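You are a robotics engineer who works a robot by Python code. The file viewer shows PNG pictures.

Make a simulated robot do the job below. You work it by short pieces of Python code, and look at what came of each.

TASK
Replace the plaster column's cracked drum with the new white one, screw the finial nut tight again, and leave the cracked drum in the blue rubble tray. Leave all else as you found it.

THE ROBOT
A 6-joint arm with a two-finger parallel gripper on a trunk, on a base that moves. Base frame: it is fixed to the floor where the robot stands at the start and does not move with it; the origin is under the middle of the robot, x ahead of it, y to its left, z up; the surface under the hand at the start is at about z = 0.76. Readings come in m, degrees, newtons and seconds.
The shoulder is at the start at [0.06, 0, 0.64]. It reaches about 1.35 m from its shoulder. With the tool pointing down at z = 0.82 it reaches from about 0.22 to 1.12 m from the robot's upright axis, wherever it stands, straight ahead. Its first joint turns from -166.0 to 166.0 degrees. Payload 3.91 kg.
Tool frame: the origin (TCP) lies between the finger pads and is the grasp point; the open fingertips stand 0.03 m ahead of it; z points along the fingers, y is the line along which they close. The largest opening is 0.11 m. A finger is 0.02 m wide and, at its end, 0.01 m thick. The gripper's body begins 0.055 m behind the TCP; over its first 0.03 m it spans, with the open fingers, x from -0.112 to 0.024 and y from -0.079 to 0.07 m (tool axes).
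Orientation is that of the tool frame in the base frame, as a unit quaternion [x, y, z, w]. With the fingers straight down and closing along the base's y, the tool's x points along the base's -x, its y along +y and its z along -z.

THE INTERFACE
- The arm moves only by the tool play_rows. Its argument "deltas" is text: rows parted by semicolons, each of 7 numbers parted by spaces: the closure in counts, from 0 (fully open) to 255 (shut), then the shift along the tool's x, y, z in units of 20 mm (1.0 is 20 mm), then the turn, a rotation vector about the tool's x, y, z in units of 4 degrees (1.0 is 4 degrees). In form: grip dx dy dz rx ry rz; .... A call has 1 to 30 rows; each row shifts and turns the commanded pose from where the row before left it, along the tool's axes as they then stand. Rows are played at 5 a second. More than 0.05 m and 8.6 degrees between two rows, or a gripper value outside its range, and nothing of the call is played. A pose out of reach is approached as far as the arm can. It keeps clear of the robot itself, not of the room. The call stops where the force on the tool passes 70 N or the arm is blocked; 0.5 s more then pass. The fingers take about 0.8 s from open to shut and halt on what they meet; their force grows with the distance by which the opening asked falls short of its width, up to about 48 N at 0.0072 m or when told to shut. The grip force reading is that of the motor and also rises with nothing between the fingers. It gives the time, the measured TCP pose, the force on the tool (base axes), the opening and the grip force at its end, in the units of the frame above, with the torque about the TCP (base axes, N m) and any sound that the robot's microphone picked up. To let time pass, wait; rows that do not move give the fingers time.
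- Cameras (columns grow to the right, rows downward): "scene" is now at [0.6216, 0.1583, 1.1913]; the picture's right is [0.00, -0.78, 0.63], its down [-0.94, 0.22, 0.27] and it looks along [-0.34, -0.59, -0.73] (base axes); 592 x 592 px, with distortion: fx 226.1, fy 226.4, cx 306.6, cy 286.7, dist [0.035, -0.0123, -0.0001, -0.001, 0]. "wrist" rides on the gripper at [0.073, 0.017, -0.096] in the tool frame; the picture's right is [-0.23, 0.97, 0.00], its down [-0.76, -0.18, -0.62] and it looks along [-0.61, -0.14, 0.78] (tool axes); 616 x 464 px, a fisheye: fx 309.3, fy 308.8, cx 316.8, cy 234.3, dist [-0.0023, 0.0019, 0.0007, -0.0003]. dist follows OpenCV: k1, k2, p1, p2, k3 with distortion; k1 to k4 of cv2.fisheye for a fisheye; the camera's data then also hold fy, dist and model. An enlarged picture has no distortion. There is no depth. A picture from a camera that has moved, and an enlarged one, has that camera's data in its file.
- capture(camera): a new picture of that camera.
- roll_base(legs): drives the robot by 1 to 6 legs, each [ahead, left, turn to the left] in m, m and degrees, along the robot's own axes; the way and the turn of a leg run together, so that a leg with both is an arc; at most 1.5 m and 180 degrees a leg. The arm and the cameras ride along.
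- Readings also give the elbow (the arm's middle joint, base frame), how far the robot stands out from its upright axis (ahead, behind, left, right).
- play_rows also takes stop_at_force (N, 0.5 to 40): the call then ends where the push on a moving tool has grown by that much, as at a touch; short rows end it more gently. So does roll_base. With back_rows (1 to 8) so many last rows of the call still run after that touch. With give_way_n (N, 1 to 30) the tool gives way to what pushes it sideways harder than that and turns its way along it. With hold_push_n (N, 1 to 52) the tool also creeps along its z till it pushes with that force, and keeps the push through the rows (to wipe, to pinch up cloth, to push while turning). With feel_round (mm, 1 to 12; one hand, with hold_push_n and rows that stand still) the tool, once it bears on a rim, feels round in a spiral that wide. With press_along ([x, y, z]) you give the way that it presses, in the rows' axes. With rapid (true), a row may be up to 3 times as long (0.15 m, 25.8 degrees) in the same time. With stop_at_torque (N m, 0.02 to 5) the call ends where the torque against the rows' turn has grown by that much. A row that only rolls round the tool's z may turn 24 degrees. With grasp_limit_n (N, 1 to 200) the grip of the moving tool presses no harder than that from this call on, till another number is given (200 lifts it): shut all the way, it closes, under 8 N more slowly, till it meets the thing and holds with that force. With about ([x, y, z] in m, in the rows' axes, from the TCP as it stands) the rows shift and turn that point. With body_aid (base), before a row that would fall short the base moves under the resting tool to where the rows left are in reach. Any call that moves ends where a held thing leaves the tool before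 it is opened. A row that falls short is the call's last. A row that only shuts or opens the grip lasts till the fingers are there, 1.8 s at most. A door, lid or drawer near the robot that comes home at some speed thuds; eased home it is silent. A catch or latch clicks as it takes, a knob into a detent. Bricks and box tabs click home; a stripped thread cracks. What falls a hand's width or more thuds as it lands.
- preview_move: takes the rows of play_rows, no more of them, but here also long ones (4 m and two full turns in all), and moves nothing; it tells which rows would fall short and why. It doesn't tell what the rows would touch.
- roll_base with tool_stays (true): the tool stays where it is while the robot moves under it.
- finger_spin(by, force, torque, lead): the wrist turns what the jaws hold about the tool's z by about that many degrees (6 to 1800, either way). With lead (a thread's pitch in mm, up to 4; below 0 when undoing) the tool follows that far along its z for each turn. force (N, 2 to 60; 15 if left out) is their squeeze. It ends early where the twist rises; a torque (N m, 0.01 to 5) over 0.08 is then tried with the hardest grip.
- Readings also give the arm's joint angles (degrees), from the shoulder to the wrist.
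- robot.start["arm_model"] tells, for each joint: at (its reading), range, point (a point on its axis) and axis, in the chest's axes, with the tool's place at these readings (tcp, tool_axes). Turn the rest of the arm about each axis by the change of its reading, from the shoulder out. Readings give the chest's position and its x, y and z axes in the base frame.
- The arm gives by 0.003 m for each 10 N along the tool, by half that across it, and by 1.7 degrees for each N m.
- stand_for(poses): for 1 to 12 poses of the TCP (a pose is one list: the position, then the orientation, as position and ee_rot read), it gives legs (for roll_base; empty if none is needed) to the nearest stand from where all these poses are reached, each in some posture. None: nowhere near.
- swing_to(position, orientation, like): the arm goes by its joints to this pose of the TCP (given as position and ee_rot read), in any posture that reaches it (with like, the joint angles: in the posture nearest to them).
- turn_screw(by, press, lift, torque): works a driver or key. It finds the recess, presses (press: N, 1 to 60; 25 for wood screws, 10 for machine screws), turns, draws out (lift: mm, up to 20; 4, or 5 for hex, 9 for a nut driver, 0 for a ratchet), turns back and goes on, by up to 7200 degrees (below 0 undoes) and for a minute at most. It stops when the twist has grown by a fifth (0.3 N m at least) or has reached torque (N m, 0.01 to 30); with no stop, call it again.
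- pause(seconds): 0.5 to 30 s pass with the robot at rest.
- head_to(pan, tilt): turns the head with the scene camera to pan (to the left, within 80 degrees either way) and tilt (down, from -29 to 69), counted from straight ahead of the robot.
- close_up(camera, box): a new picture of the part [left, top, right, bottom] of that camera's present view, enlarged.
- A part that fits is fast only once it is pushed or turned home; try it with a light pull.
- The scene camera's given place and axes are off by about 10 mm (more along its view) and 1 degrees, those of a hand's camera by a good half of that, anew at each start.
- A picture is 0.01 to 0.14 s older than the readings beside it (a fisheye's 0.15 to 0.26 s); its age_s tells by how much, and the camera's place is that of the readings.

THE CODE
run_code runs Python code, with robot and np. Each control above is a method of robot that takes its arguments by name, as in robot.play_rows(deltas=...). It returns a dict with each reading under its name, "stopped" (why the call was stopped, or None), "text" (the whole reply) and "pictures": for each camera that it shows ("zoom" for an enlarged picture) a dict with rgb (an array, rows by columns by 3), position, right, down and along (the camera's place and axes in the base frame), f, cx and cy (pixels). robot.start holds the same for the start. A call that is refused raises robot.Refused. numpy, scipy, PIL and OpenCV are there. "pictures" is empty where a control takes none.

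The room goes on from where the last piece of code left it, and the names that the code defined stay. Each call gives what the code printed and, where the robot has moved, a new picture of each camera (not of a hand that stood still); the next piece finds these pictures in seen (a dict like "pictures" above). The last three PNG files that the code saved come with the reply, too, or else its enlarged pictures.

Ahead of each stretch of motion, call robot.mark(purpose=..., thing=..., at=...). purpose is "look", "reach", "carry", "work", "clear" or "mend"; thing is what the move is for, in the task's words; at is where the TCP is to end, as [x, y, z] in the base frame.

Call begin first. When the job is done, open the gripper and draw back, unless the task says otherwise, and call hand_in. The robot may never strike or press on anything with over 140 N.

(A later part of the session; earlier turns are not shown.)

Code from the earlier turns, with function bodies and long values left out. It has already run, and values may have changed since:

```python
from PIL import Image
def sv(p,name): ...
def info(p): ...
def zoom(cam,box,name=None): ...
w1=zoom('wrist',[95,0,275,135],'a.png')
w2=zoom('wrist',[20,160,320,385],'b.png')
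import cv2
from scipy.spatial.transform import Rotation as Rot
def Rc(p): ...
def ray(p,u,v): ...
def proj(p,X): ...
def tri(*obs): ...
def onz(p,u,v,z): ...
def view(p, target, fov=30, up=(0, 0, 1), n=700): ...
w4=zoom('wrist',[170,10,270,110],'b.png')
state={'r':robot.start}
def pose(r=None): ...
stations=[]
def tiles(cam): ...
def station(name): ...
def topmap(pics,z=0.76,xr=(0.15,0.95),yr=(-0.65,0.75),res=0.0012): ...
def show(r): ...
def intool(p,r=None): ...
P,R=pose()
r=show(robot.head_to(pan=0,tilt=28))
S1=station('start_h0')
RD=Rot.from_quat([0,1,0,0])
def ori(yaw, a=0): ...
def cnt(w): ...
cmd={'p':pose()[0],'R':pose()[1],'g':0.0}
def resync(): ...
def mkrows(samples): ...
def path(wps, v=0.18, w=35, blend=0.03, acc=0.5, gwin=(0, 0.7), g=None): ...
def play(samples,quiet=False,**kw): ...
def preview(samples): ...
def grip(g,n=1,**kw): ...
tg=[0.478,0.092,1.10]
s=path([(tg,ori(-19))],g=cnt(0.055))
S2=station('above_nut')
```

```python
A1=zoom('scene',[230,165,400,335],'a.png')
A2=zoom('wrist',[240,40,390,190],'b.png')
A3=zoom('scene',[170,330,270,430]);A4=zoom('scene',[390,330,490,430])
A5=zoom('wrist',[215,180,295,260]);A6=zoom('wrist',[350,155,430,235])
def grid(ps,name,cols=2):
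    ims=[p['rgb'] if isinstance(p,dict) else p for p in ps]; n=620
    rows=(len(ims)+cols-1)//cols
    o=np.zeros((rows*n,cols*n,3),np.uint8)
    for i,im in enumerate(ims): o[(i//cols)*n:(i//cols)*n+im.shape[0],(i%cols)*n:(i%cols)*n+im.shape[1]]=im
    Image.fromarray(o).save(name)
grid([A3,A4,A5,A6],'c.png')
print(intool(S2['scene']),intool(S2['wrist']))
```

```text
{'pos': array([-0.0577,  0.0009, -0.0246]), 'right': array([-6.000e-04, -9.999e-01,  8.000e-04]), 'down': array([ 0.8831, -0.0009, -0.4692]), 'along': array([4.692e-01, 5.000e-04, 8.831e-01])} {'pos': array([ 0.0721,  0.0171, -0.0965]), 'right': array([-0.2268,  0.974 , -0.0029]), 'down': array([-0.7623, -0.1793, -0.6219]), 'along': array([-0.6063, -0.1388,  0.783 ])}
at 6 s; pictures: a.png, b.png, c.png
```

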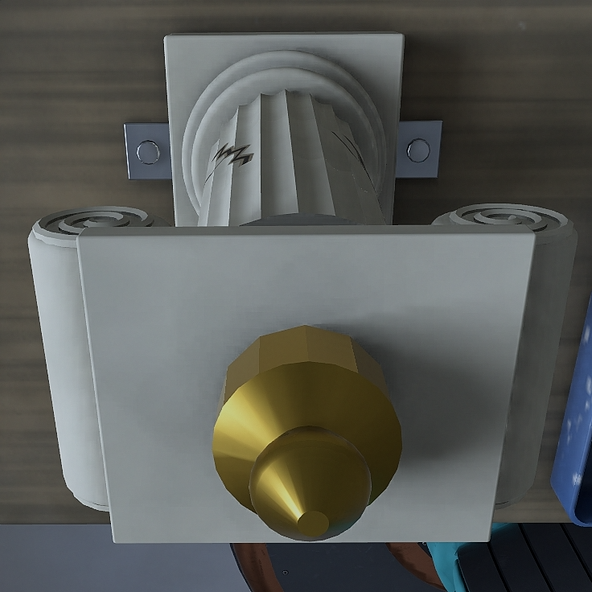

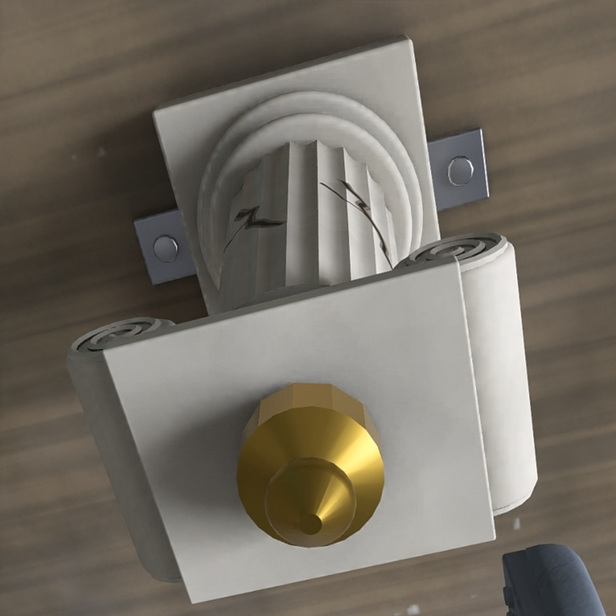

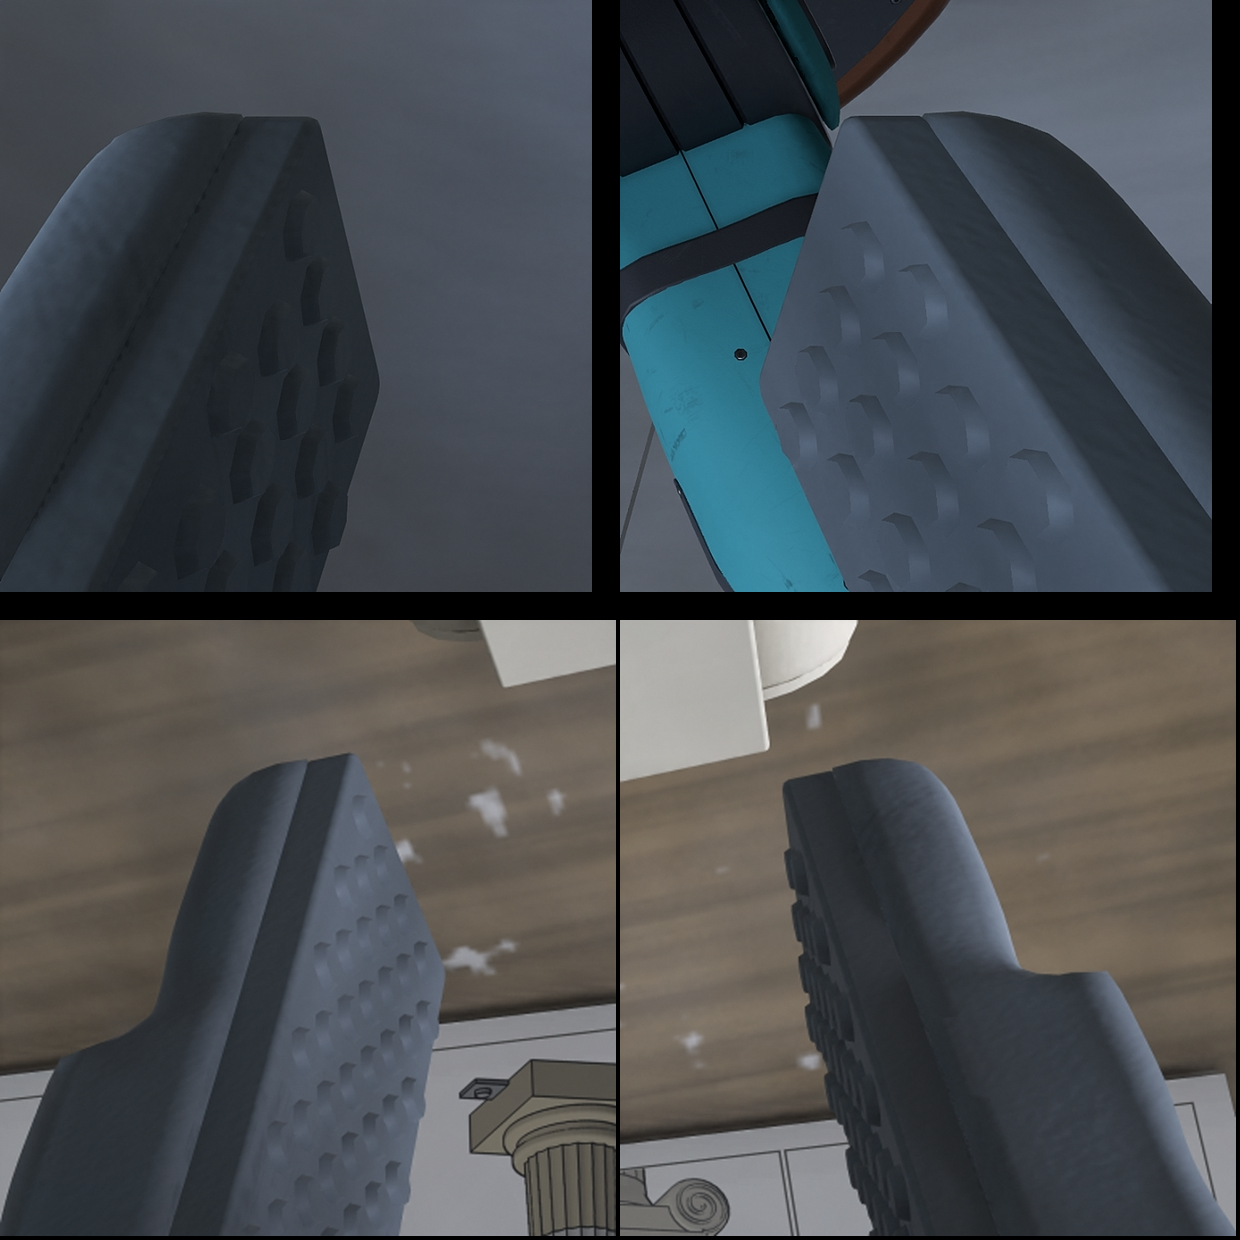

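```python
from scipy.optimize import least_squares
from scipy.sparse import lil_matrix
def planemap(pics,O,U,V,nu,nv,res):
    uu,vv=np.meshgrid(np.arange(nu),np.arange(nv)); P=O+uu.ravel()[:,None]*res*U+vv.ravel()[:,None]*res*V
    out=np.zeros((nv,nu),np.float32); best=np.zeros((nv,nu),np.float32); tid=-np.ones((nv,nu),int)
    for k,p in enumerate(pics):
        c=(P-p['position'])@Rc(p); z=np.maximum(c[:,2],1e-6)
        mx=(p['f']*c[:,0]/z+p['cx']).reshape(nv,nu).astype(np.float32); my=(p['f']*c[:,1]/z+p['cy']).reshape(nv,nu).astype(np.float32)
        h,w=p['rgb'].shape[:2]
        sc=np.minimum(np.minimum(mx,w-1-mx),np.minimum(my,h-1-my)); sc=np.where((sc>2)&(c[:,2].reshape(nv,nu)>0),np.minimum(sc,60)*p['f'],0)
        if sc.max()<=0: continue
        g=np.log(cv2.cvtColor(p['rgb'],cv2.COLOR_RGB2GRAY).astype(np.float32)+10)
        im=cv2.remap(g,np.clip(mx,-1e4,1e4),np.clip(my,-1e4,1e4),cv2.INTER_LINEAR,borderMode=cv2.BORDER_REPLICATE)
        im=cv2.GaussianBlur(im,(0,0),1.2)-cv2.GaussianBlur(im,(0,0),8)
        ok=sc>best; out[ok]=im[ok]; best[ok]=sc[ok]; tid[ok]=k
    return out,tid
def matchmaps(maps,half=22,srch=50,thr=0.8,maxc=250):
    tracks=[]; used=[]
    for a,(A,ta) in enumerate(maps):
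        m=cv2.erode((ta>=0).astype(np.uint8),np.ones((2*half+1,)*2,np.uint8))
        cs=cv2.goodFeaturesToTrack(A,maxc,0.002,25,mask=m,blockSize=15)
        if cs is None: continue
        for u,v in cs[:,0].astype(int):
            if min(u,v)<half or u>=A.shape[1]-half or v>=A.shape[0]-half: continue
            if any(a in t and np.hypot(t[a][0]-u,t[a][1]-v)<20 for t in tracks): continue
            T=A[v-half:v+half+1,u-half:u+half+1]; tr={a:(float(u),float(v))}
            for b,(B,tb) in enumerate(maps):
                if b==a or tb[v,u]<0: continue
                u0,v0=max(0,u-half-srch),max(0,v-half-srch)
                Sx=B[v0:v+half+srch+1,u0:u+half+srch+1]
                c=cv2.matchTemplate(Sx,T,cv2.TM_CCOEFF_NORMED); _,mv,_,(i,j)=cv2.minMaxLoc(c)
                if mv<thr or mv>0.9999 or i<1 or j<1 or i>=c.shape[1]-1 or j>=c.shape[0]-1: continue
                c2=c.copy(); c2[max(0,j-7):j+8,max(0,i-7):i+8]=-1
                if c2.max()>mv-0.12: continue
                di=0.5*(c[j,i-1]-c[j,i+1])/(c[j,i-1]-2*c[j,i]+c[j,i+1]); dj=0.5*(c[j-1,i]-c[j+1,i])/(c[j-1,i]-2*c[j,i]+c[j+1,i])
                tr[b]=(u0+i+di+half,v0+j+dj+half)
            if len(tr)>1: tracks.append(tr)
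    return tracks
def cdir(p,X):
    c=(np.array(X)-p['position'])@Rc(p); return c/np.linalg.norm(c)
def cpix(p,u,v):
    o,d=ray(p,u,v); c=np.linalg.solve(Rc(p),d); return c/np.linalg.norm(c)
ya=np.radians(-19); EX=np.array([np.cos(ya),np.sin(ya),0]); EY=np.array([-np.sin(ya),np.cos(ya),0]); EZ=np.array([0,0,1.])
views=[(1,'scene'),(1,'wrist'),(2,'scene'),(2,'wrist')]
O=0.70*EX+0.80*EY+0.762*EZ; res=0.0005
maps=[planemap(stations[i][c+'_t'],O,-EY,-EX,2300,1000,res) for i,c in views]
trk=matchmaps(maps); print(len(trk),[sum(k in t for t in trk) for k in range(4)])
table_tracks=[[(views[k][0],views[k][1],cdir(stations[views[k][0]][views[k][1]],O-EY*u*res-EX*v*res)) for k,(u,v) in t.items()] for t in trk]
vis=[]
for k,(m,_) in enumerate(maps):
    im=cv2.cvtColor(np.clip(128+m*500,0,255).astype(np.uint8),cv2.COLOR_GRAY2RGB)
    for t in trk:
        if k in t: cv2.circle(im,(int(t[k][0]),int(t[k][1])),14,(255,0,0),3)
    vis.append(cv2.resize(im,None,fx=0.35,fy=0.35,interpolation=cv2.INTER_AREA))
Image.fromarray(np.vstack([np.hstack(vis[:2]),np.hstack(vis[2:])])).save('a.png')
grid([S1['scene_t'][3],S1['scene_t'][5],S1['scene_t'][4],S1['wrist_t'][5]],'b.png')
print([np.round(p['position'],4) for p in S2['scene_t'][:3]],S2['scene']['position'],A1['position'])
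```

```text
134 [66, 112, 56, 109]
[array([0.5301, 0.0737, 1.1265]), array([0.5301, 0.0737, 1.1265]), array([0.5301, 0.0737, 1.1265])] [0.5301 0.0737 1.1265] [0.5301 0.0737 1.1265]
at 6 s; pictures: a.png, b.png
```

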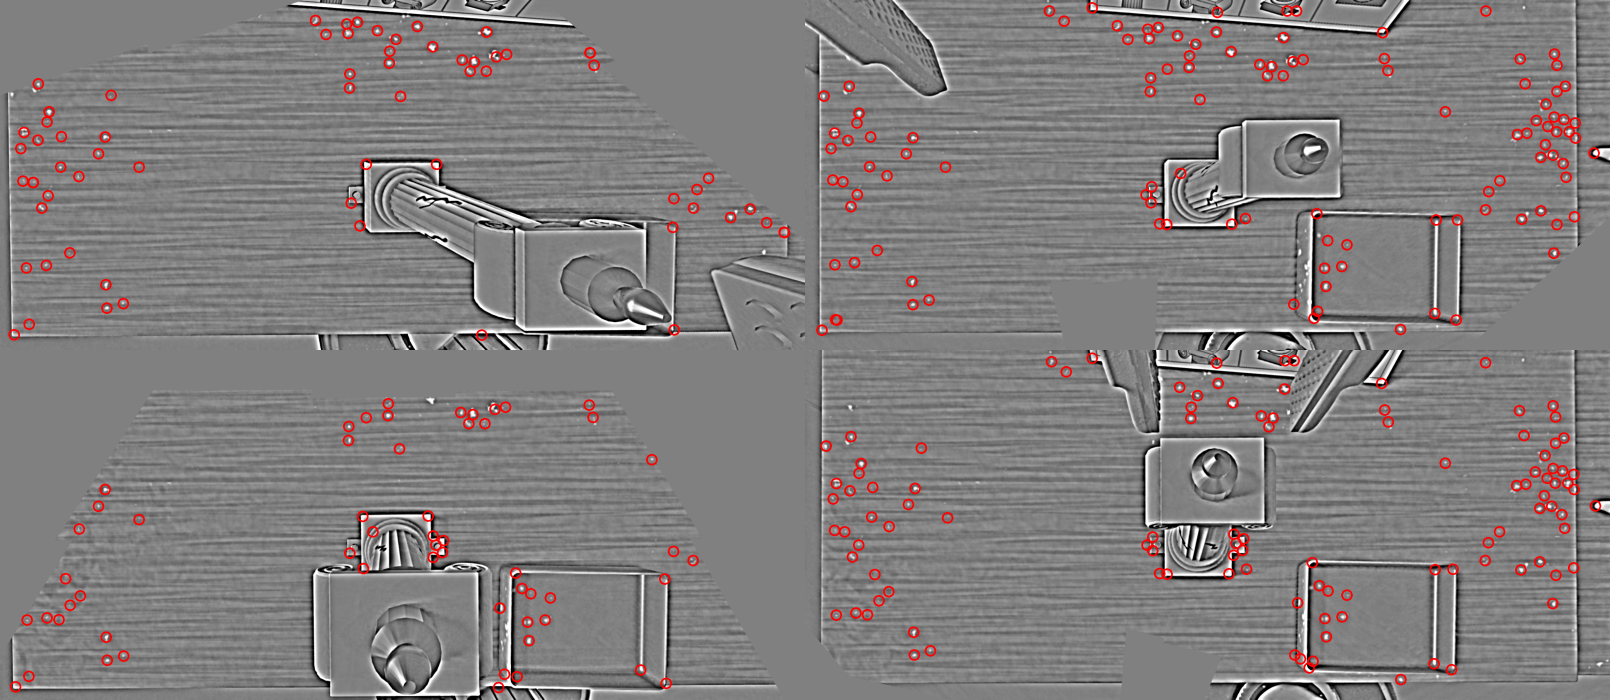

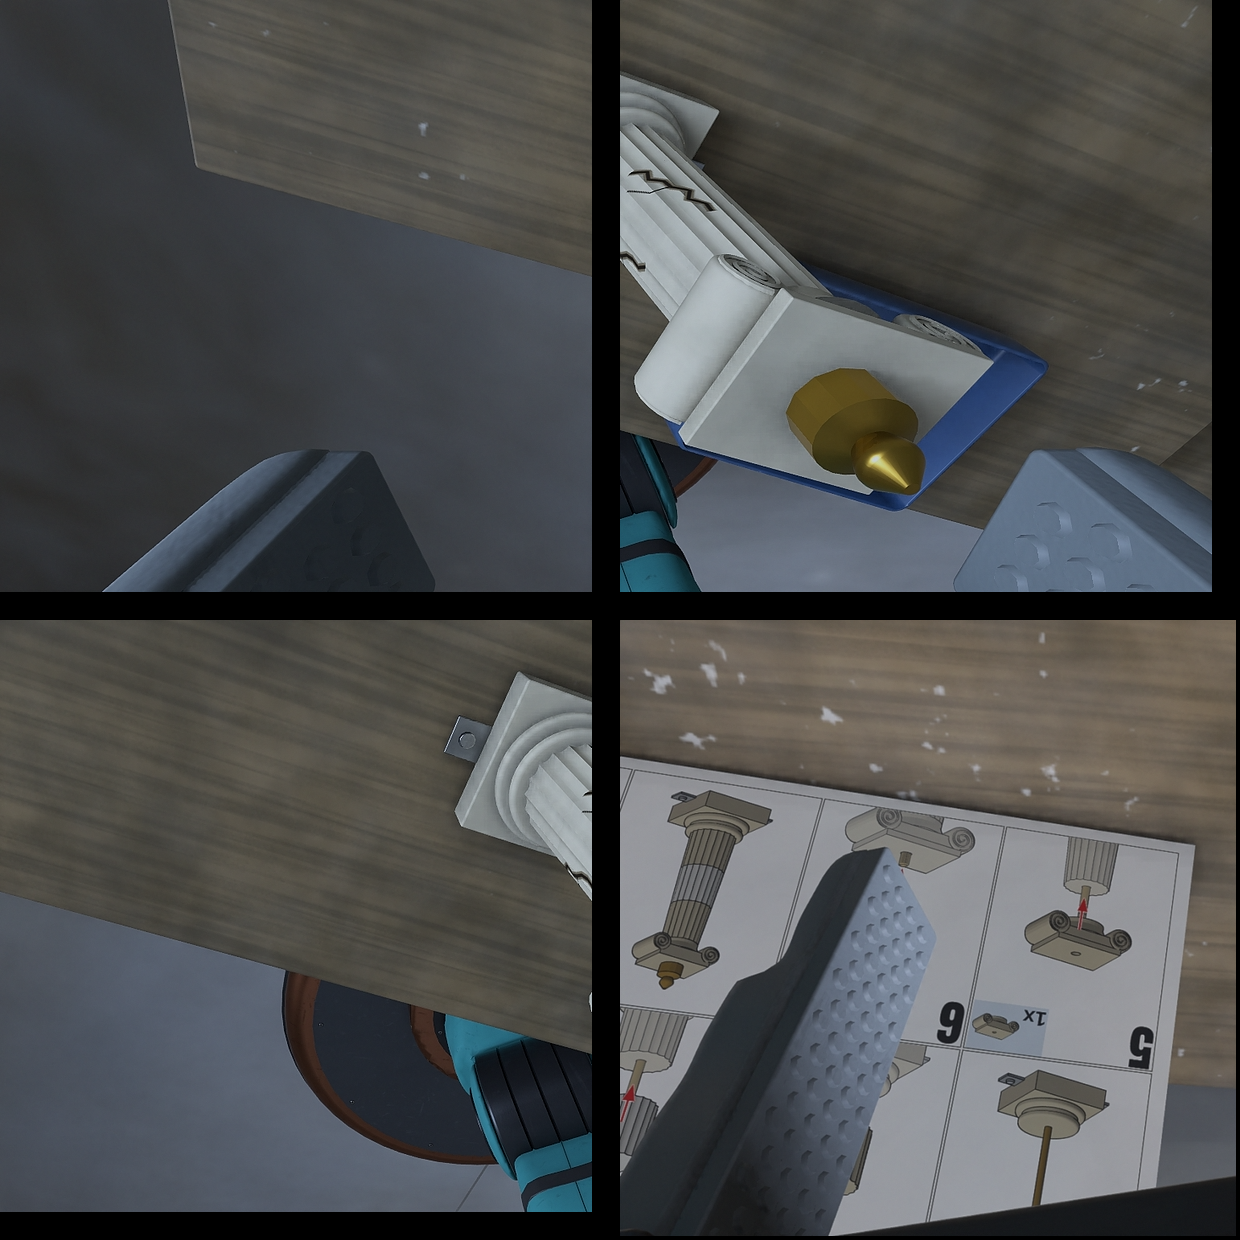

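```python
st=S1['scene_t']; wt=S1['wrist_t']
def ob(i,c,p,u,v): return (i,c,cpix(p,u,v))
man={
'tip':[ob(2,'scene',A1,313,524),ob(2,'wrist',A2,311,524),ob(1,'wrist',w1,247,454),ob(1,'scene',st[5],289,488)],
'ab++':[ob(2,'scene',A1,77,236),ob(2,'wrist',A2,494,540),ob(1,'wrist',w1,405,526),ob(1,'scene',st[5],166,291)],
'ab+-':[ob(2,'scene',A1,535,233),ob(2,'wrist',A2,192,603),ob(1,'wrist',w1,227,508),ob(1,'scene',st[5],373,362)],
'ab-+':[ob(2,'scene',A1,113,543),ob(2,'wrist',A2,457,261),ob(1,'wrist',w1,372,353),ob(1,'scene',st[5],65,445)],
'ab--':[ob(2,'scene',A1,490,542),ob(2,'wrist',A2,104,352),ob(1,'wrist',w1,160,328),ob(1,'scene',st[5],249,494)],
'sc+':[ob(2,'scene',A1,147,152),ob(2,'wrist',A2,460,171),ob(1,'wrist',w1,567,383),ob(1,'scene',st[4],468,121)],
'sc-':[ob(2,'scene',A1,418,151),ob(2,'wrist',A2,165,249)]}
# finger corners: (cam,dir,sx,sy,width)
fing=[('scene',cpix(A3,320,117),-1,1,.0551),('scene',cpix(A3,381,385),1,1,.0551),('scene',cpix(A4,224,117),-1,-1,.0551),('scene',cpix(A4,139,386),1,-1,.0551),
('wrist',cpix(A5,356,132),1,-1,.0551),('wrist',cpix(A5,446,355),-1,-1,.0551),('wrist',cpix(A6,162,161),1,1,.0551),
('scene',cpix(st[3],370,452),-1,1,.1097),('scene',cpix(st[3],437,585),1,1,.1097),('scene',cpix(st[5],420,450),-1,-1,.1097),('scene',cpix(st[5],331,585),1,-1,.1097),
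('wrist',cpix(wt[5],271,228),1,-1,.1097),('wrist',cpix(wt[5],317,314),-1,-1,.1097)]
def camtool(S,c):
    P,R=S['pose']; p=S[c]; return R.inv().apply(p['position']-P),R.inv()*Rot.from_matrix(Rc(p))
NOM={c:(np.mean([camtool(S,c)[0] for S in (S1,S2)],0),Rot.concatenate([camtool(S,c)[1] for S in (S1,S2)]).mean()) for c in ('scene','wrist')}
CAL={}
def BA(ids,verbose=True):
    names=list(man); TT=[]
    for t in table_tracks:
        t=[o for o in t if o[0] in ids]
        if len(t)<2: continue
        i,c,d=t[0]; p=stations[i][c]; D=Rc(p)@d; X=p['position']+D*(0.762-p['position'][2])/D[2]
        a,b=X@EX,X@EY
        if np.hypot(X[0]-0.475,X[1]-0.085)<0.095 or (a<0.41 and -0.17<b<0.12) or a>0.645 or a<0.225 or b<-0.29 or b>0.77: continue
        TT.append((t,X[:2]))
    X0=[]
    for n in names:
        A=np.zeros((3,3));b=np.zeros(3)
        for i,c,d in man[n]:
            p=stations[i][c];D=Rc(p)@d;M=np.eye(3)-np.outer(D,D);A+=M;b+=M@p['position']
        X0.append(np.linalg.solve(A,b))
    ns=len(ids); x0=np.r_[np.zeros(12+6*ns),0.762,0.009,0.0003,0.03,np.ravel(X0),np.ravel([x for _,x in TT])]
    k0=12+6*ns; obs=[(k,ids.index(i),c=='wrist',d,0.002) for k,n in enumerate(names) for i,c,d in man[n]]+[(len(names)+k,ids.index(i),c=='wrist',d,0.001) for k,(t,_) in enumerate(TT) for i,c,d in t]
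    ok,oi,oc=[np.array([o[j] for o in obs],int) for j in range(3)]; od=np.array([o[3] for o in obs]); osg=np.array([o[4] for o in obs])
    def unpack(x):
        C={c:(NOM[c][0]+x[6*j:6*j+3],NOM[c][1]*Rot.from_rotvec(x[6*j+3:6*j+6])) for j,c in enumerate(('scene','wrist'))}
        T=[(stations[i]['pose'][0]+x[12+6*j:15+6*j],stations[i]['pose'][1]*Rot.from_rotvec(x[15+6*j:18+6*j])) for j,i in enumerate(ids)]
        M=x[k0+4:k0+4+3*len(names)].reshape(-1,3); Q=x[k0+4+3*len(names):].reshape(-1,2)
        return C,T,np.vstack([M,np.c_[Q,np.full(len(Q),x[k0])]])
    def f(x,parts=False):
        C,T,X=unpack(x)
        CP=np.array([[P+R.apply(C[c][0]) for c in ('scene','wrist')] for P,R in T]); CR=np.array([[(R*C[c][1]).as_matrix() for c in ('scene','wrist')] for P,R in T])
        v=np.einsum('ni,nij->nj',X[ok]-CP[oi,oc],CR[oi,oc]); v/=np.linalg.norm(v,axis=1)[:,None]
        r1=(v-od)/osg[:,None]; r2=[]
        for c,d,sx,sy,w in fing:
            v=C[c][1].inv().apply(np.array([sx*x[k0+1],sy*(w/2+x[k0+2]),x[k0+3]])-C[c][0]); r2.append((v/np.linalg.norm(v)-d)/0.002)
        pr=np.r_[x[:3]/0.01,x[3:6]/0.02,x[6:9]/0.006,x[9:12]/0.012,x[12:k0]/np.tile([0.0006]*3+[0.0015]*3,ns),(x[k0+3]-0.03)/0.0007,(x[k0]-0.76)/0.005]
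        if parts: return r1,np.array(r2),pr
        n=np.linalg.norm(r1,axis=1)[:,None]; r1=r1/(1+(n/2)**2)**0.25
        return np.r_[r1.ravel(),np.ravel(r2),pr]
    s=least_squares(f,x0,x_scale=0.001,max_nfev=30); C,T,X=unpack(s.x); CAL.update(C)
    sd=np.sqrt(np.diag(np.linalg.pinv(s.jac.T@s.jac)))
    r1,r2,pr=f(s.x,True)
    for j,i in enumerate(ids): stations[i]['fit']=T[j]
    if verbose:
        print('n',len(TT),'med res',np.median(np.linalg.norm(r1,axis=1)),'man',np.linalg.norm(r1[ok<len(names)],axis=1).round(1),'fing',np.linalg.norm(r2,axis=1).round(1))
        print('cam corr',(s.x[:12]*1000).round(1),'sd',(sd[:12]*1000).round(1)); print('pose corr',(s.x[12:k0]*1000).round(1).reshape(-1,6)); print('zt,h,d,ztip',s.x[k0:k0+4].round(4),sd[k0:k0+4].round(4))
        for k,n in enumerate(names): print(n,X[k].round(4),(sd[k0+4+3*k:k0+7+3*k]*1000).round(1))
    return {n:X[k] for k,n in enumerate(names)},s.x[k0]
PT,ZT=BA([1,2])
ab=np.array([PT[k] for k in('ab++','ab+-','ab-+','ab--')]); print(ab.mean(0)); e=(ab[0]-ab[1]+ab[2]-ab[3])/2; print(np.linalg.norm(e),np.degrees(np.arctan2(-e[0],e[1])),np.linalg.norm(ab[0]-ab[2]))
def fix(p,cam,T=None):
    P,R=T or pose(); q=dict(p); M=(R*CAL[cam][1]).as_matrix()
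    q.update(position=P+R.apply(CAL[cam][0]),right=M[:,0],down=M[:,1],along=M[:,2]); return q
```

```text
n 72 med res 0.20572296384092784 man [0.3 1.2 4.2 0.6 0.6 0.8 1.  4.9 0.5 0.9 0.4 0.4 0.5 1.  0.7 0.7 0.2 0.2
 0.6 0.  0.9 0.4 0.7 0.2 0.4 0.6] fing [0.8 1.5 1.9 1.3 0.6 1.1 1.7 2.  1.5 3.4 1.2 1.  1.6]
cam corr [  3.5   3.9   8.2  -6.5 -12.8   6.1   8.    0.6  -4.5   0.3   3.    7.7] sd [0.2 0.2 0.7 2.2 1.7 1.5 0.4 0.3 0.9 2.2 1.3 1.9]
pose corr [[-0.1 -0.5  0.9  0.8 -0.5  0.1]
 [ 0.1  0.5 -0.9  0.7  0.4 -0.3]]
zt,h,d,ztip [7.595e-01 9.400e-03 3.000e-04 3.000e-02] [0.0016 0.0001 0.0002 0.0007]
tip [0.4709 0.0932 1.0364] [0.6 0.5 0.9]
ab++ [0.5081 0.1158 1.0032] [0.5 0.5 1. ]
ab+- [0.4862 0.0526 1.0035] [0.6 0.7 1. ]
ab-+ [0.4556 0.134  1.0037] [0.6 0.5 1. ]
ab-- [0.4339 0.0704 1.0038] [0.7 0.6 1. ]
sc+ [0.4891 0.1481 0.7666] [0.9 0.7 2.4]
sc- [0.4514 0.0391 0.7658] [1.1 1.1 3.8]
[0.47095755 0.09322582 1.00355376]
0.06701114675232209 -18.994149003085422 0.055591841877306765
at 6 s; pictures: none, as the robot has not moved
```

```python
AX=np.array([0.4709,0.0932])
a1=fix(A1,'scene',S2['fit']);a2=fix(A2,'wrist',S2['fit']);b1=fix(st[5],'scene',S1['fit']);b2=fix(w1,'wrist',S1['fit']);b4=fix(w4,'wrist',S1['fit'])
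def axd(p,u,v,ax=None):
    ax=AX if ax is None else ax
    o,d=ray(p,u,v); t=(ax-o[:2])@d[:2]/(d[:2]@d[:2]); X=o+t*d; return round(float(np.linalg.norm(X[:2]-ax)),4),round(float(X[2]),4)
def oncyl(p,u,v,r,ax=None):
    ax=AX if ax is None else ax
    o,d=ray(p,u,v); e=o[:2]-ax; A=d[:2]@d[:2];B=e@d[:2];t=(-B-np.sqrt(B*B-A*(e@e-r*r)))/A; return (o+t*d).round(4)
def circ(p,c,r,col=(255,0,0),im=None,axis=(0,0,1),n=48):
    im=p['rgb'].copy() if im is None else im
    axis=np.array(axis,float); e1=np.cross(axis,[0.3,1,0.1]);e1/=np.linalg.norm(e1);e2=np.cross(axis,e1)
    t=np.linspace(0,2*np.pi,n,endpoint=False)
    for u,v in proj(p,np.array(c)+r*(np.cos(t)[:,None]*e1+np.sin(t)[:,None]*e2)):
        if abs(u)<1e4 and abs(v)<1e4: cv2.circle(im,(int(round(u)),int(round(v))),1,col,-1)
    return im
print('nut rim',axd(a1,213,440),axd(a1,402,440),axd(a2,237,475),axd(a2,385,475))
print('nut base',onz(a1,306,325,1.0035),onz(a2,312,383,1.0035))
print('nut top',oncyl(a1,307,362,0.0128),oncyl(a2,311,406,0.0128))
print('volute',(onz(a1,29,243,0.992)[:2]-AX)@EY[:2],(onz(a1,577,235,0.992)[:2]-AX)@EY[:2],(onz(a2,525,360,0.992)[:2]-AX)@EY[:2])
def onplane(p,u,v,P0,n):
    o,d=ray(p,u,v); return o+d*((P0-o)@n)/(d@n)
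C0=np.r_[AX,0]
for (p,u,v,sg) in ((a1,92,218,1),(a1,503,216,1),(a2,458,249,-1),(a2,120,334,-1)):
    X=onplane(p,u,v,C0+sg*0.029*EX,EX); print('vol centre',(X-C0)@EY,X[2])
print('drum sil',axd(a1,200,215),axd(a1,382,215),axd(a2,220,290),axd(b4,200,262),axd(b1,30,285),axd(b1,170,250))
print('drum foot',oncyl(a1,286,90,0.0245),oncyl(a2,317,140,0.0245))
print('crack',oncyl(b4,296,280,0.024),oncyl(b4,274,367,0.024),oncyl(b1,15,173,0.024),oncyl(b1,95,208,0.024))
ww=fix(w2,'wrist',S1['fit'])
N1=fix(zoom('wrist',[115,255,185,325]),'wrist',S2['fit'])
T1=fix(zoom('scene',[380,190,560,370]),'scene',S2['fit'])
Q1=fix(zoom('wrist',[280,50,350,120]),'wrist',S2['fit'])
im=circ(b1,[*AX,1.0035],0.0128);circ(b1,[*AX,1.0165],0.0128,im=im)
grid([N1,T1,Q1,im],'a.png')
```

```text
nut rim (0.0138, 1.0188) (0.0135, 1.0227) (0.0141, 1.0217) (0.0137, 1.0218)
nut base [0.4838 0.0886 1.0035] [0.4597 0.1003 1.0035]
nut top [0.483  0.0891 1.0154] [0.46   0.0999 1.0148]
volute 0.04419053469651437 -0.04378162283326905 0.04486785463727315
vol centre 0.032221285070016197 0.9979466741086314
vol centre -0.0296979120459783 0.9985391982727223
vol centre 0.03406507223221257 0.9999320453074471
vol centre -0.030638238127612603 0.9994867161426941
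drum sil (0.0251, 0.914) (0.0243, 0.9277) (0.0254, 0.9129) (0.026, 0.8775) (0.0226, 0.9073) (0.0247, 0.9413)
drum foot [0.4938 0.0846 0.774 ] [0.4517 0.1084 0.7679]
crack [0.4534 0.1096 0.8443] [0.4711 0.1172 0.9104] [0.4904 0.1072 0.86  ] [0.4949 0.0938 0.9123]
at 6 s; pictures: a.png
```

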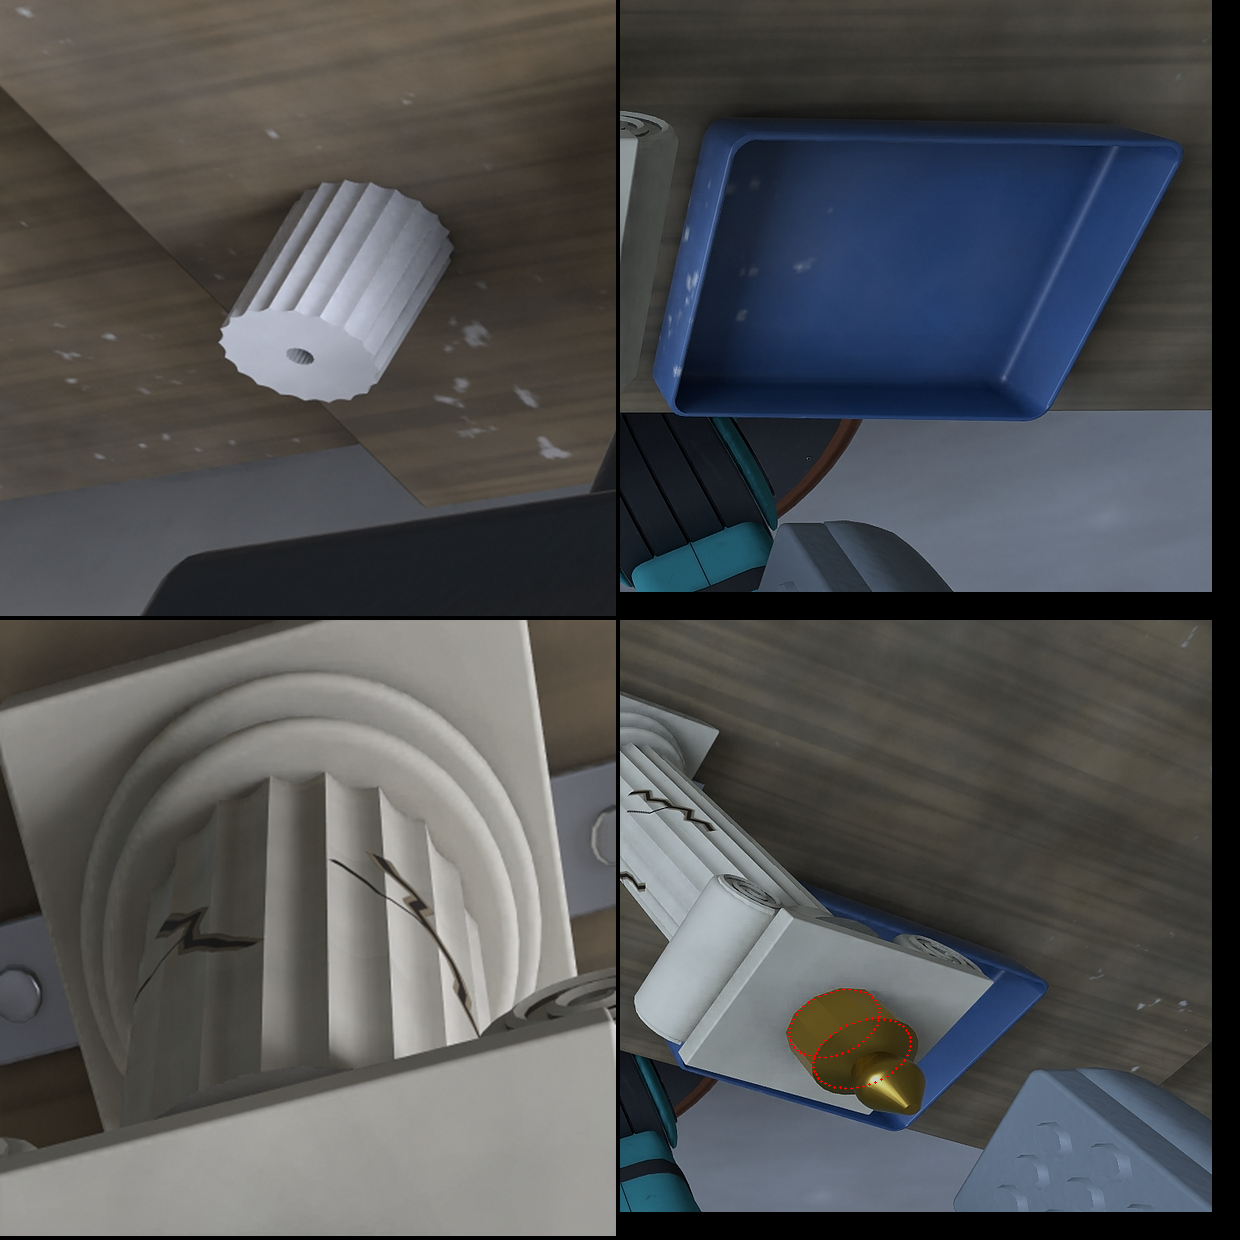

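```python
resync()
tg=[*AX,1.036]
robot.mark(purpose='reach',thing='finial nut',at=tg)
s=path([(tg,ori(-34),0.07)],g=cnt(0.04)); play(s+[s[-1]]*2)
def both(tag='a',sb=[230,280,420,470],wb=[255,130,375,250]):
    a=fix(zoom('scene',sb),'scene'); b=fix(zoom('wrist',wb),'wrist'); return a,b
a,b=both()
ims=[]
for p in (a,b):
    im=circ(p,[*AX,1.0035],0.0135);circ(p,[*AX,1.017],0.0135,im=im);circ(p,[*AX,1.0364],0.0018,im=im,n=8);ims.append(im)
grid(ims,'a.png')
```

```text
t: 7.7
position: [0.472, 0.0949, 1.0355]
ee_rot: [0.291, 0.957, 0.001, 0.0]
force: [-0.3, -1.1, 0.4]
mean force: [-0.06, -0.56, -0.11]
wrist_torque: [0.01, 0.01, -0.03]
grip_width: 0.0404
grip_force: 0.1
joint angles: [-12.8, -16.9, 0.0, 109.5, 0.1, 87.3, 46.6]
elbow: [-0.0625, -0.0275, 1.2193]
joints allow a turn about the tool's z of: [120.0, -210.0]
err mm [ 1.1  1.7 -0.5] deg [ 0.11 -0.03  0.17]
at 8 s; pictures: scene, wrist, a.png
```

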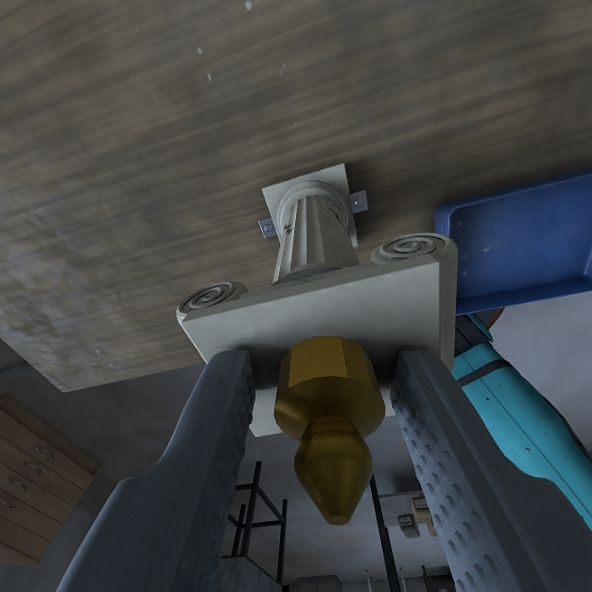

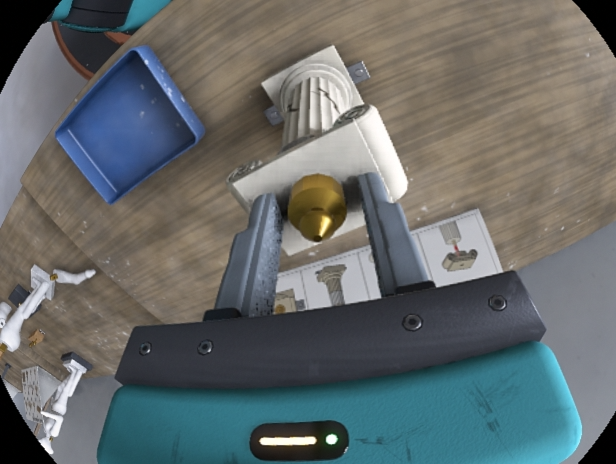

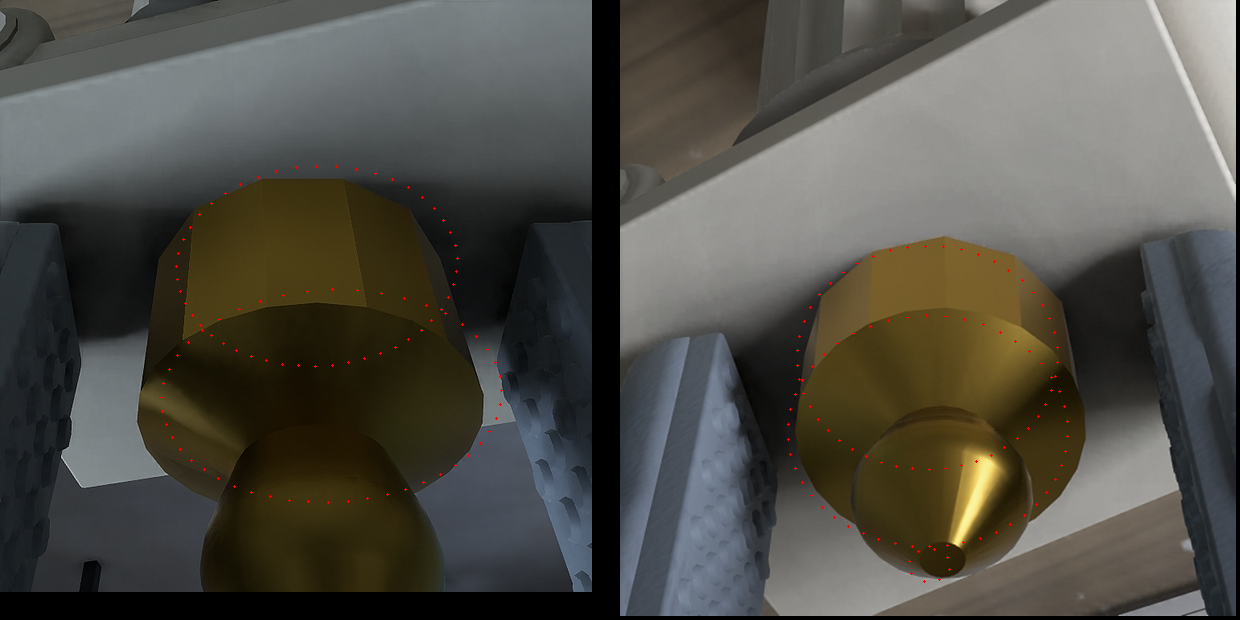

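```python
I3=(np.zeros(3),Rot.identity())
def tz(cam,box,name=None): return fix(zoom(cam,box,name),cam,I3)
S3=station('at_nut')
def implied(S):
    out=[S['pose'][0]]
    for c in('scene','wrist'):
        R=Rot.from_matrix(Rc(S[c]))*NOM[c][1].inv(); out.append(S[c]['position']-R.apply(NOM[c][0]))
    return np.round(out,4)
print(implied(S3))
B1=tz('scene',[290,465,380,555]); B2=fix(b,'wrist',I3); B3=tz('scene',[165,190,465,490]); B4=tz('wrist',[220,85,420,285])
grid([B1,B2,B3,B4],'a.png')
```

```text
[[0.472  0.0949 1.0355]
 [0.4722 0.0931 1.0357]
 [0.4727 0.0934 1.0355]]
at 8 s; pictures: a.png
```

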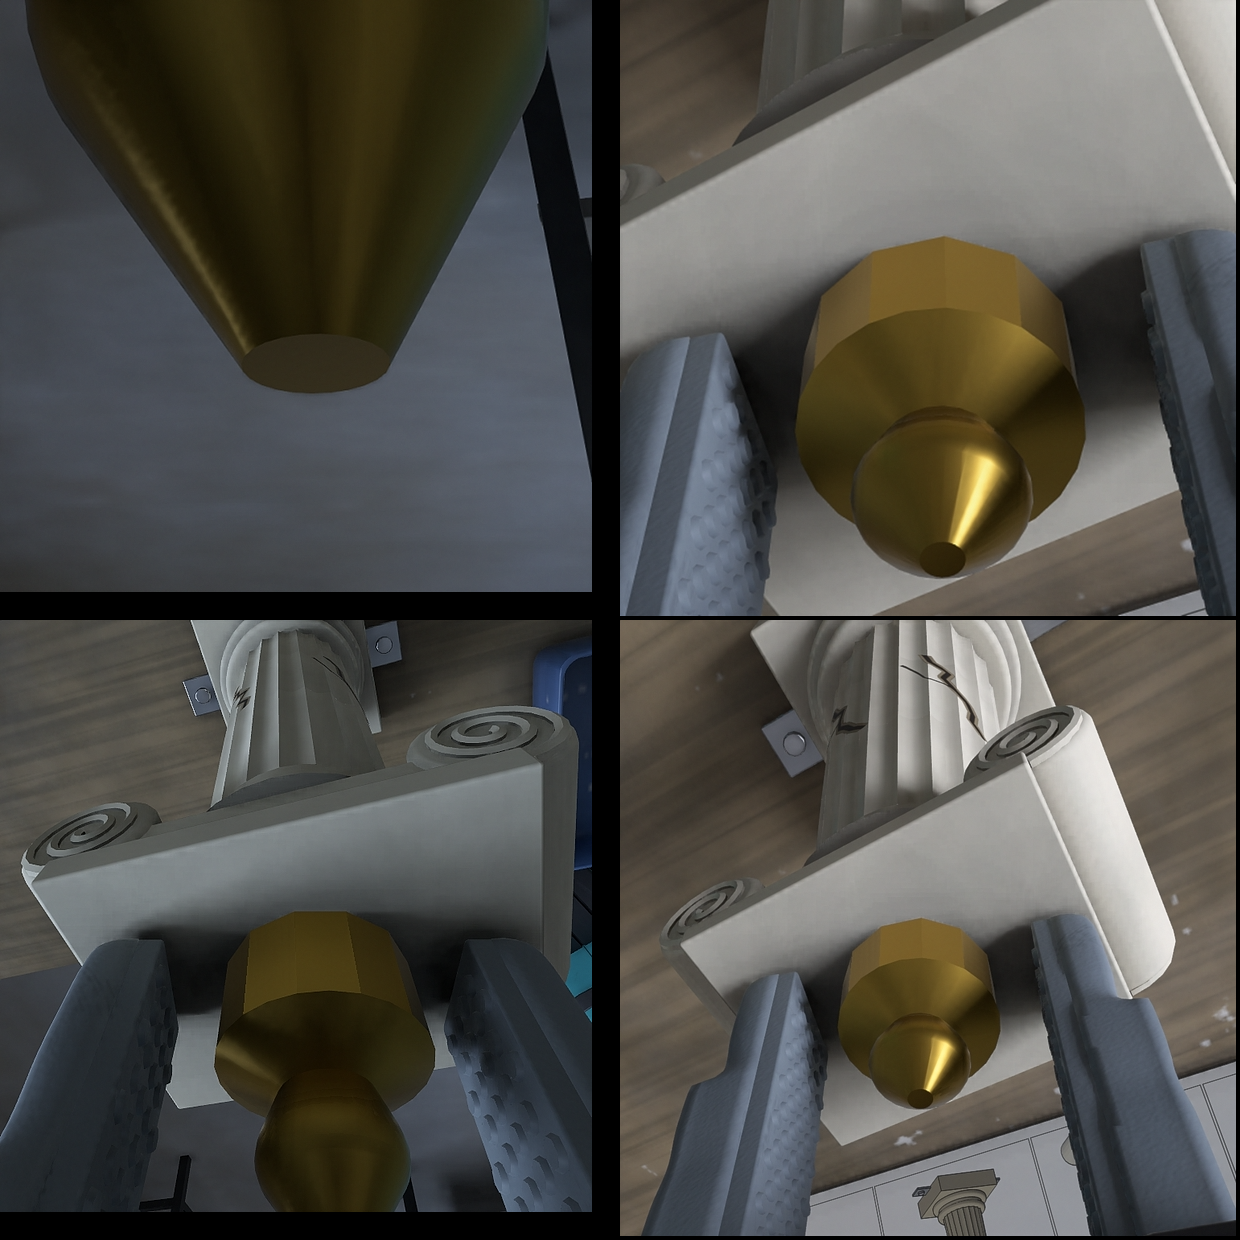

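```python
print('tip in tool',tri((B1,316,363),(B2,323,559)))
def avgpose(S):
    if 'raw' not in S: S['raw']=S['pose']
    Rs=[S['raw'][1]]+[Rot.from_matrix(Rc(S[c]))*NOM[c][1].inv() for c in('scene','wrist')]
    R=Rot.concatenate(Rs).mean()
    Ps=[S['raw'][0]]+[S[c]['position']-R.apply(NOM[c][0]) for c in('scene','wrist')]
    S['pose']=(np.mean(Ps,0),R); return np.array(Ps)
NOM={c:(np.mean([camtool(S,c)[0] for S in (S1,S2,S3)],0),Rot.concatenate([camtool(S,c)[1] for S in (S1,S2,S3)]).mean()) for c in ('scene','wrist')}
for S in (S1,S2,S3): print(avgpose(S).round(4))
man['tip']=[man['tip'][k] for k in (0,1,3)]+[ob(3,'scene',B1,316,363),ob(3,'wrist',B2,323,559)]
man['ab++']=man['ab++'][:3]+[ob(3,'scene',B3,33,265),ob(3,'wrist',B4,512,378)]
man['ab+-']+=[ob(3,'scene',B3,541,146),ob(3,'wrist',B4,223,525)]
man['ab-+']+=[ob(3,'scene',B3,179,488),ob(3,'wrist',B4,404,139)]
man['ab--']+=[ob(3,'wrist',B4,61,323)]
man['sc+']+=[ob(3,'scene',B3,203,76)]; man['sc-']+=[ob(3,'scene',B3,384,26),ob(3,'wrist',B4,174,122)]
def retrack(ids):
    global table_tracks
    views=[(i,c) for i in ids for c in('scene','wrist')]
    fx=lambda i,c,p:fix(p,c,stations[i].get('fit',stations[i]['pose']))
    O=0.70*EX+0.80*EY+0.76*EZ
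    maps=[planemap([fx(i,c,p) for p in stations[i][c+'_t']],O,-EY,-EX,2300,1000,res) for i,c in views]
    trk=matchmaps(maps,srch=20)
    table_tracks=[[(views[k][0],views[k][1],cdir(fx(*views[k],stations[views[k][0]][views[k][1]]),O-EY*u*res-EX*v*res)) for k,(u,v) in t.items()] for t in trk]
retrack([1,2,3]); PT,ZT=BA([1,2,3])
for S in (S1,S2,S3): print(S['fit'][0].round(4),np.degrees((S['fit'][1]*RD.inv()).as_rotvec()).round(2))
print('tip in tool',S3['fit'][1].inv().apply(PT['tip']-S3['fit'][0]).round(4))
```

```text
tip in tool (array([ 0.0004, -0.0005, -0.0009]), [0.0001, 0.0001])
[[0.5497 0.2249 1.1446]
 [0.5493 0.2249 1.1451]
 [0.5486 0.2243 1.145 ]]
[[0.4752 0.0915 1.102 ]
 [0.4752 0.0924 1.1014]
 [0.4757 0.0925 1.1016]]
[[0.472  0.0949 1.0355]
 [0.4722 0.0937 1.0356]
 [0.4725 0.094  1.0355]]
n 140 med res 0.3863210123636856 man [ 0.2  1.1  0.9  0.6  0.9  3.   0.8  0.9  0.7 13.7  2.7  1.9  0.4  0.7
  1.1  0.5  1.1  1.   0.6  0.6  0.5  0.8  0.3  0.5  0.1  0.4  0.7  1.1
  0.4  0.7  0.3  0.2  0.7  0.8  0.7  0.2] fing [0.8 1.4 2.  1.3 0.6 1.  1.4 2.  1.6 3.6 1.3 1.2 1.7]
cam corr [  3.9   4.4   8.2  -5.4 -12.2   5.9   8.8   0.8  -4.1  -2.5   3.7   7.8] sd [0.2 0.2 0.7 1.5 1.5 1.5 0.4 0.2 0.8 1.5 1.2 1.7]
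pose corr [[ 0.  -0.2  0.3  0.2 -0.3  0.1]
 [ 0.   0.6 -0.7  0.5 -0.3 -0.5]
 [-0.1 -0.3  0.4  1.1  0.5  0.2]]
zt,h,d,ztip [7.618e-01 9.400e-03 3.000e-04 3.000e-02] [0.0013 0.0001 0.0001 0.0007]
tip [0.4713 0.0939 1.0367] [0.4 0.4 0.8]
ab++ [0.5077 0.1163 1.004 ] [0.4 0.4 0.9]
ab+- [0.4864 0.0541 1.0044] [0.4 0.5 0.8]
ab-+ [0.4558 0.1346 1.0038] [0.4 0.4 0.8]
ab-- [0.4343 0.0712 1.0038] [0.5 0.5 0.9]
sc+ [0.4897 0.1485 0.7684] [0.7 0.6 1.9]
sc- [0.452  0.0405 0.768 ] [0.7 0.7 2.4]
[0.5492 0.2245 1.1452] [-0.14  0.05 -0.01]
[0.4754 0.0927 1.101 ] [ -0.08   0.09 -18.87]
[0.4722 0.0939 1.0359] [ 3.000e-02  1.100e-01 -3.383e+01]
tip in tool [ 0.0007 -0.0005 -0.0008]
at 8 s; pictures: none, as the robot has not moved
```

```python
AX=np.array([0.4713,0.0939]); man['ab++']=man['ab++'][:4]
cmd['p']=S3['fit'][0].copy()
def rel(d=(0,0,0),w=(0,0,0),base=None):
    p,R=base or (cmd['p'],cmd['R']); return p+R.apply(d),R*Rot.from_rotvec(np.radians(w))
p,R=rel((0.0005,-0.0005,0))
robot.mark(purpose='work',thing='finial nut',at=list(p))
play([(p,R,cnt(0.033)),(p,R,255)])
s=[(*rel(w=(0,0,-a)),255) for a in (1.5,3,4,4,4)]
play(s)
B5=tz('wrist',[220,85,420,285]);B6=tz('scene',[165,190,465,490]);grid([B5,B6],'a.png')
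```

```text
t: 8.8
position: [0.4723, 0.0936, 1.0345]
ee_rot: [0.295, 0.956, 0.001, 0.001]
force: [1.7, 2.1, 0.3]
wrist_torque: [-0.04, 0.08, -0.02]
grip_width: 0.0266
grip_force: 47.9
joint angles: [-12.7, -17.0, 0.0, 109.6, 0.0, 87.1, 47.0]
elbow: [-0.0657, -0.0303, 1.2187]
joints allow a turn about the tool's z of: [120.0, -210.0]
err mm [ 0.8 -0.1 -1.4] deg [ 0.08 -0.14 -0.3 ]
t: 10.0
position: [0.4724, 0.0936, 1.0345]
ee_rot: [0.26, 0.966, 0.001, 0.001]
force: [-1.9, -2.8, 1.2]
mean force: [-1.01, -2.33, 0.15]
wrist_torque: [-0.03, -0.02, -0.12]
grip_width: 0.0266
grip_force: 48.2
joint angles: [-12.8, -17.0, 0.0, 109.6, 0.0, 87.1, 42.9]
elbow: [-0.0657, -0.0303, 1.2187]
joints allow a turn about the tool's z of: [130.0, -210.0]
err mm [ 0.9 -0.1 -1.4] deg [ 0.08 -0.14 -0.13]
at 10 s; pictures: scene, wrist, a.png
```

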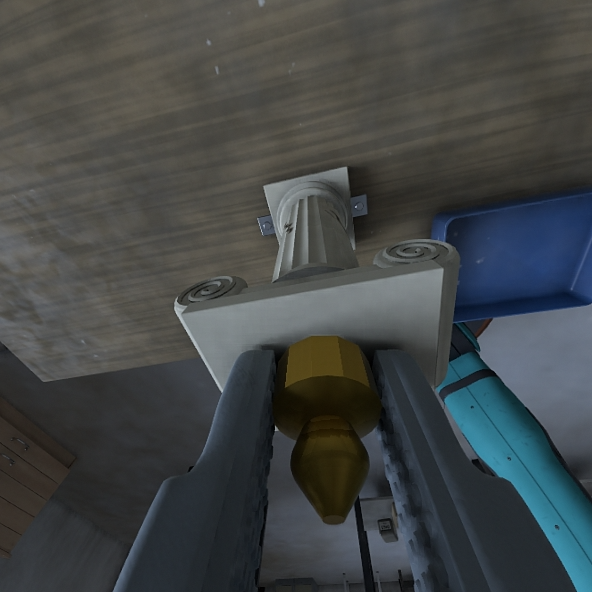

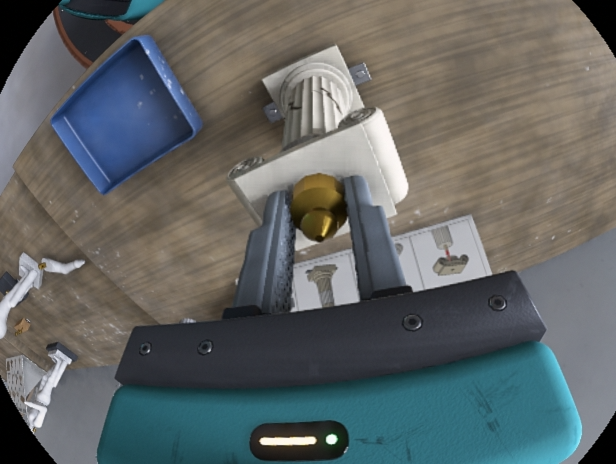

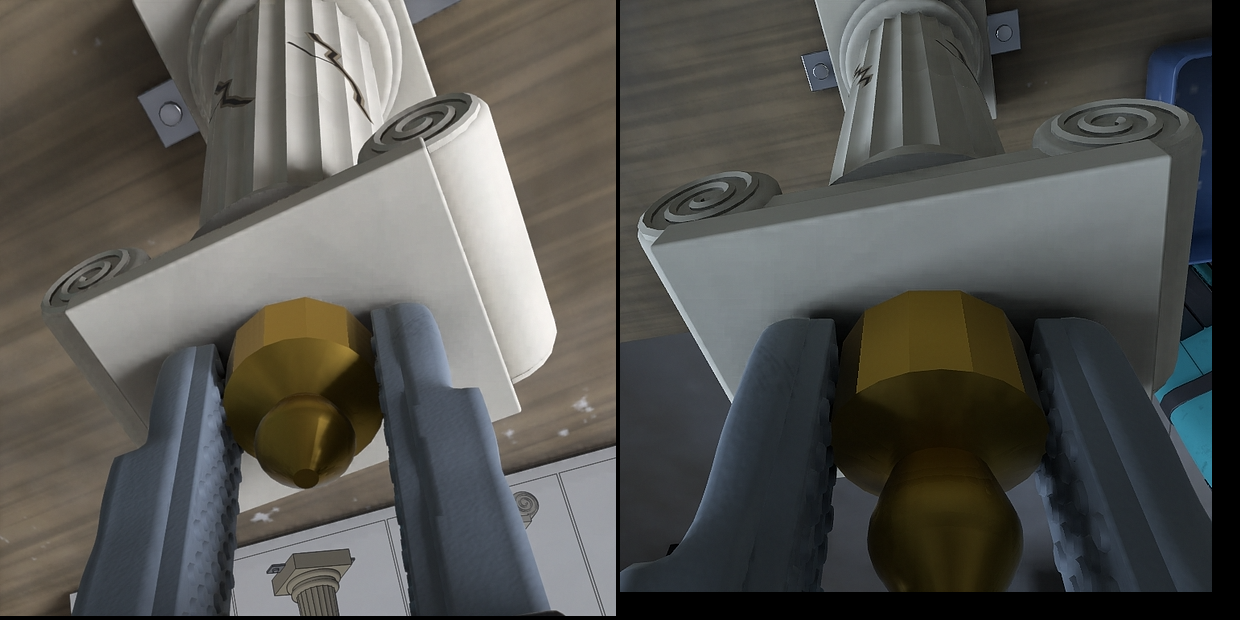

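```python
robot.mark(purpose='work',thing='finial nut',at=[*AX,1.042])
r=show(robot.finger_spin(by=-1440,force=25,torque=0.4,lead=-1.5))
B5=tz('wrist',[220,85,420,285]);B6=tz('scene',[165,230,465,530]);grid([B5,B6],'a.png')
```

```text
t: 70.2
position: [0.4721, 0.0925, 1.044]
ee_rot: [0.966, -0.258, -0.006, -0.002]
force: [1.0, 1.1, 0.4]
mean force: [0.36, 0.18, -2.15]
wrist_torque: [0.01, 0.0, 0.01]
grip_width: 0.0418
grip_force: 0.1
joint angles: [-12.5, -16.7, 0.0, 108.6, 0.6, 88.5, -137.6]
elbow: [-0.0622, -0.0274, 1.2231]
fingers rolled: -1440.0
strokes: 9
at 70 s; pictures: scene, wrist, a.png
```

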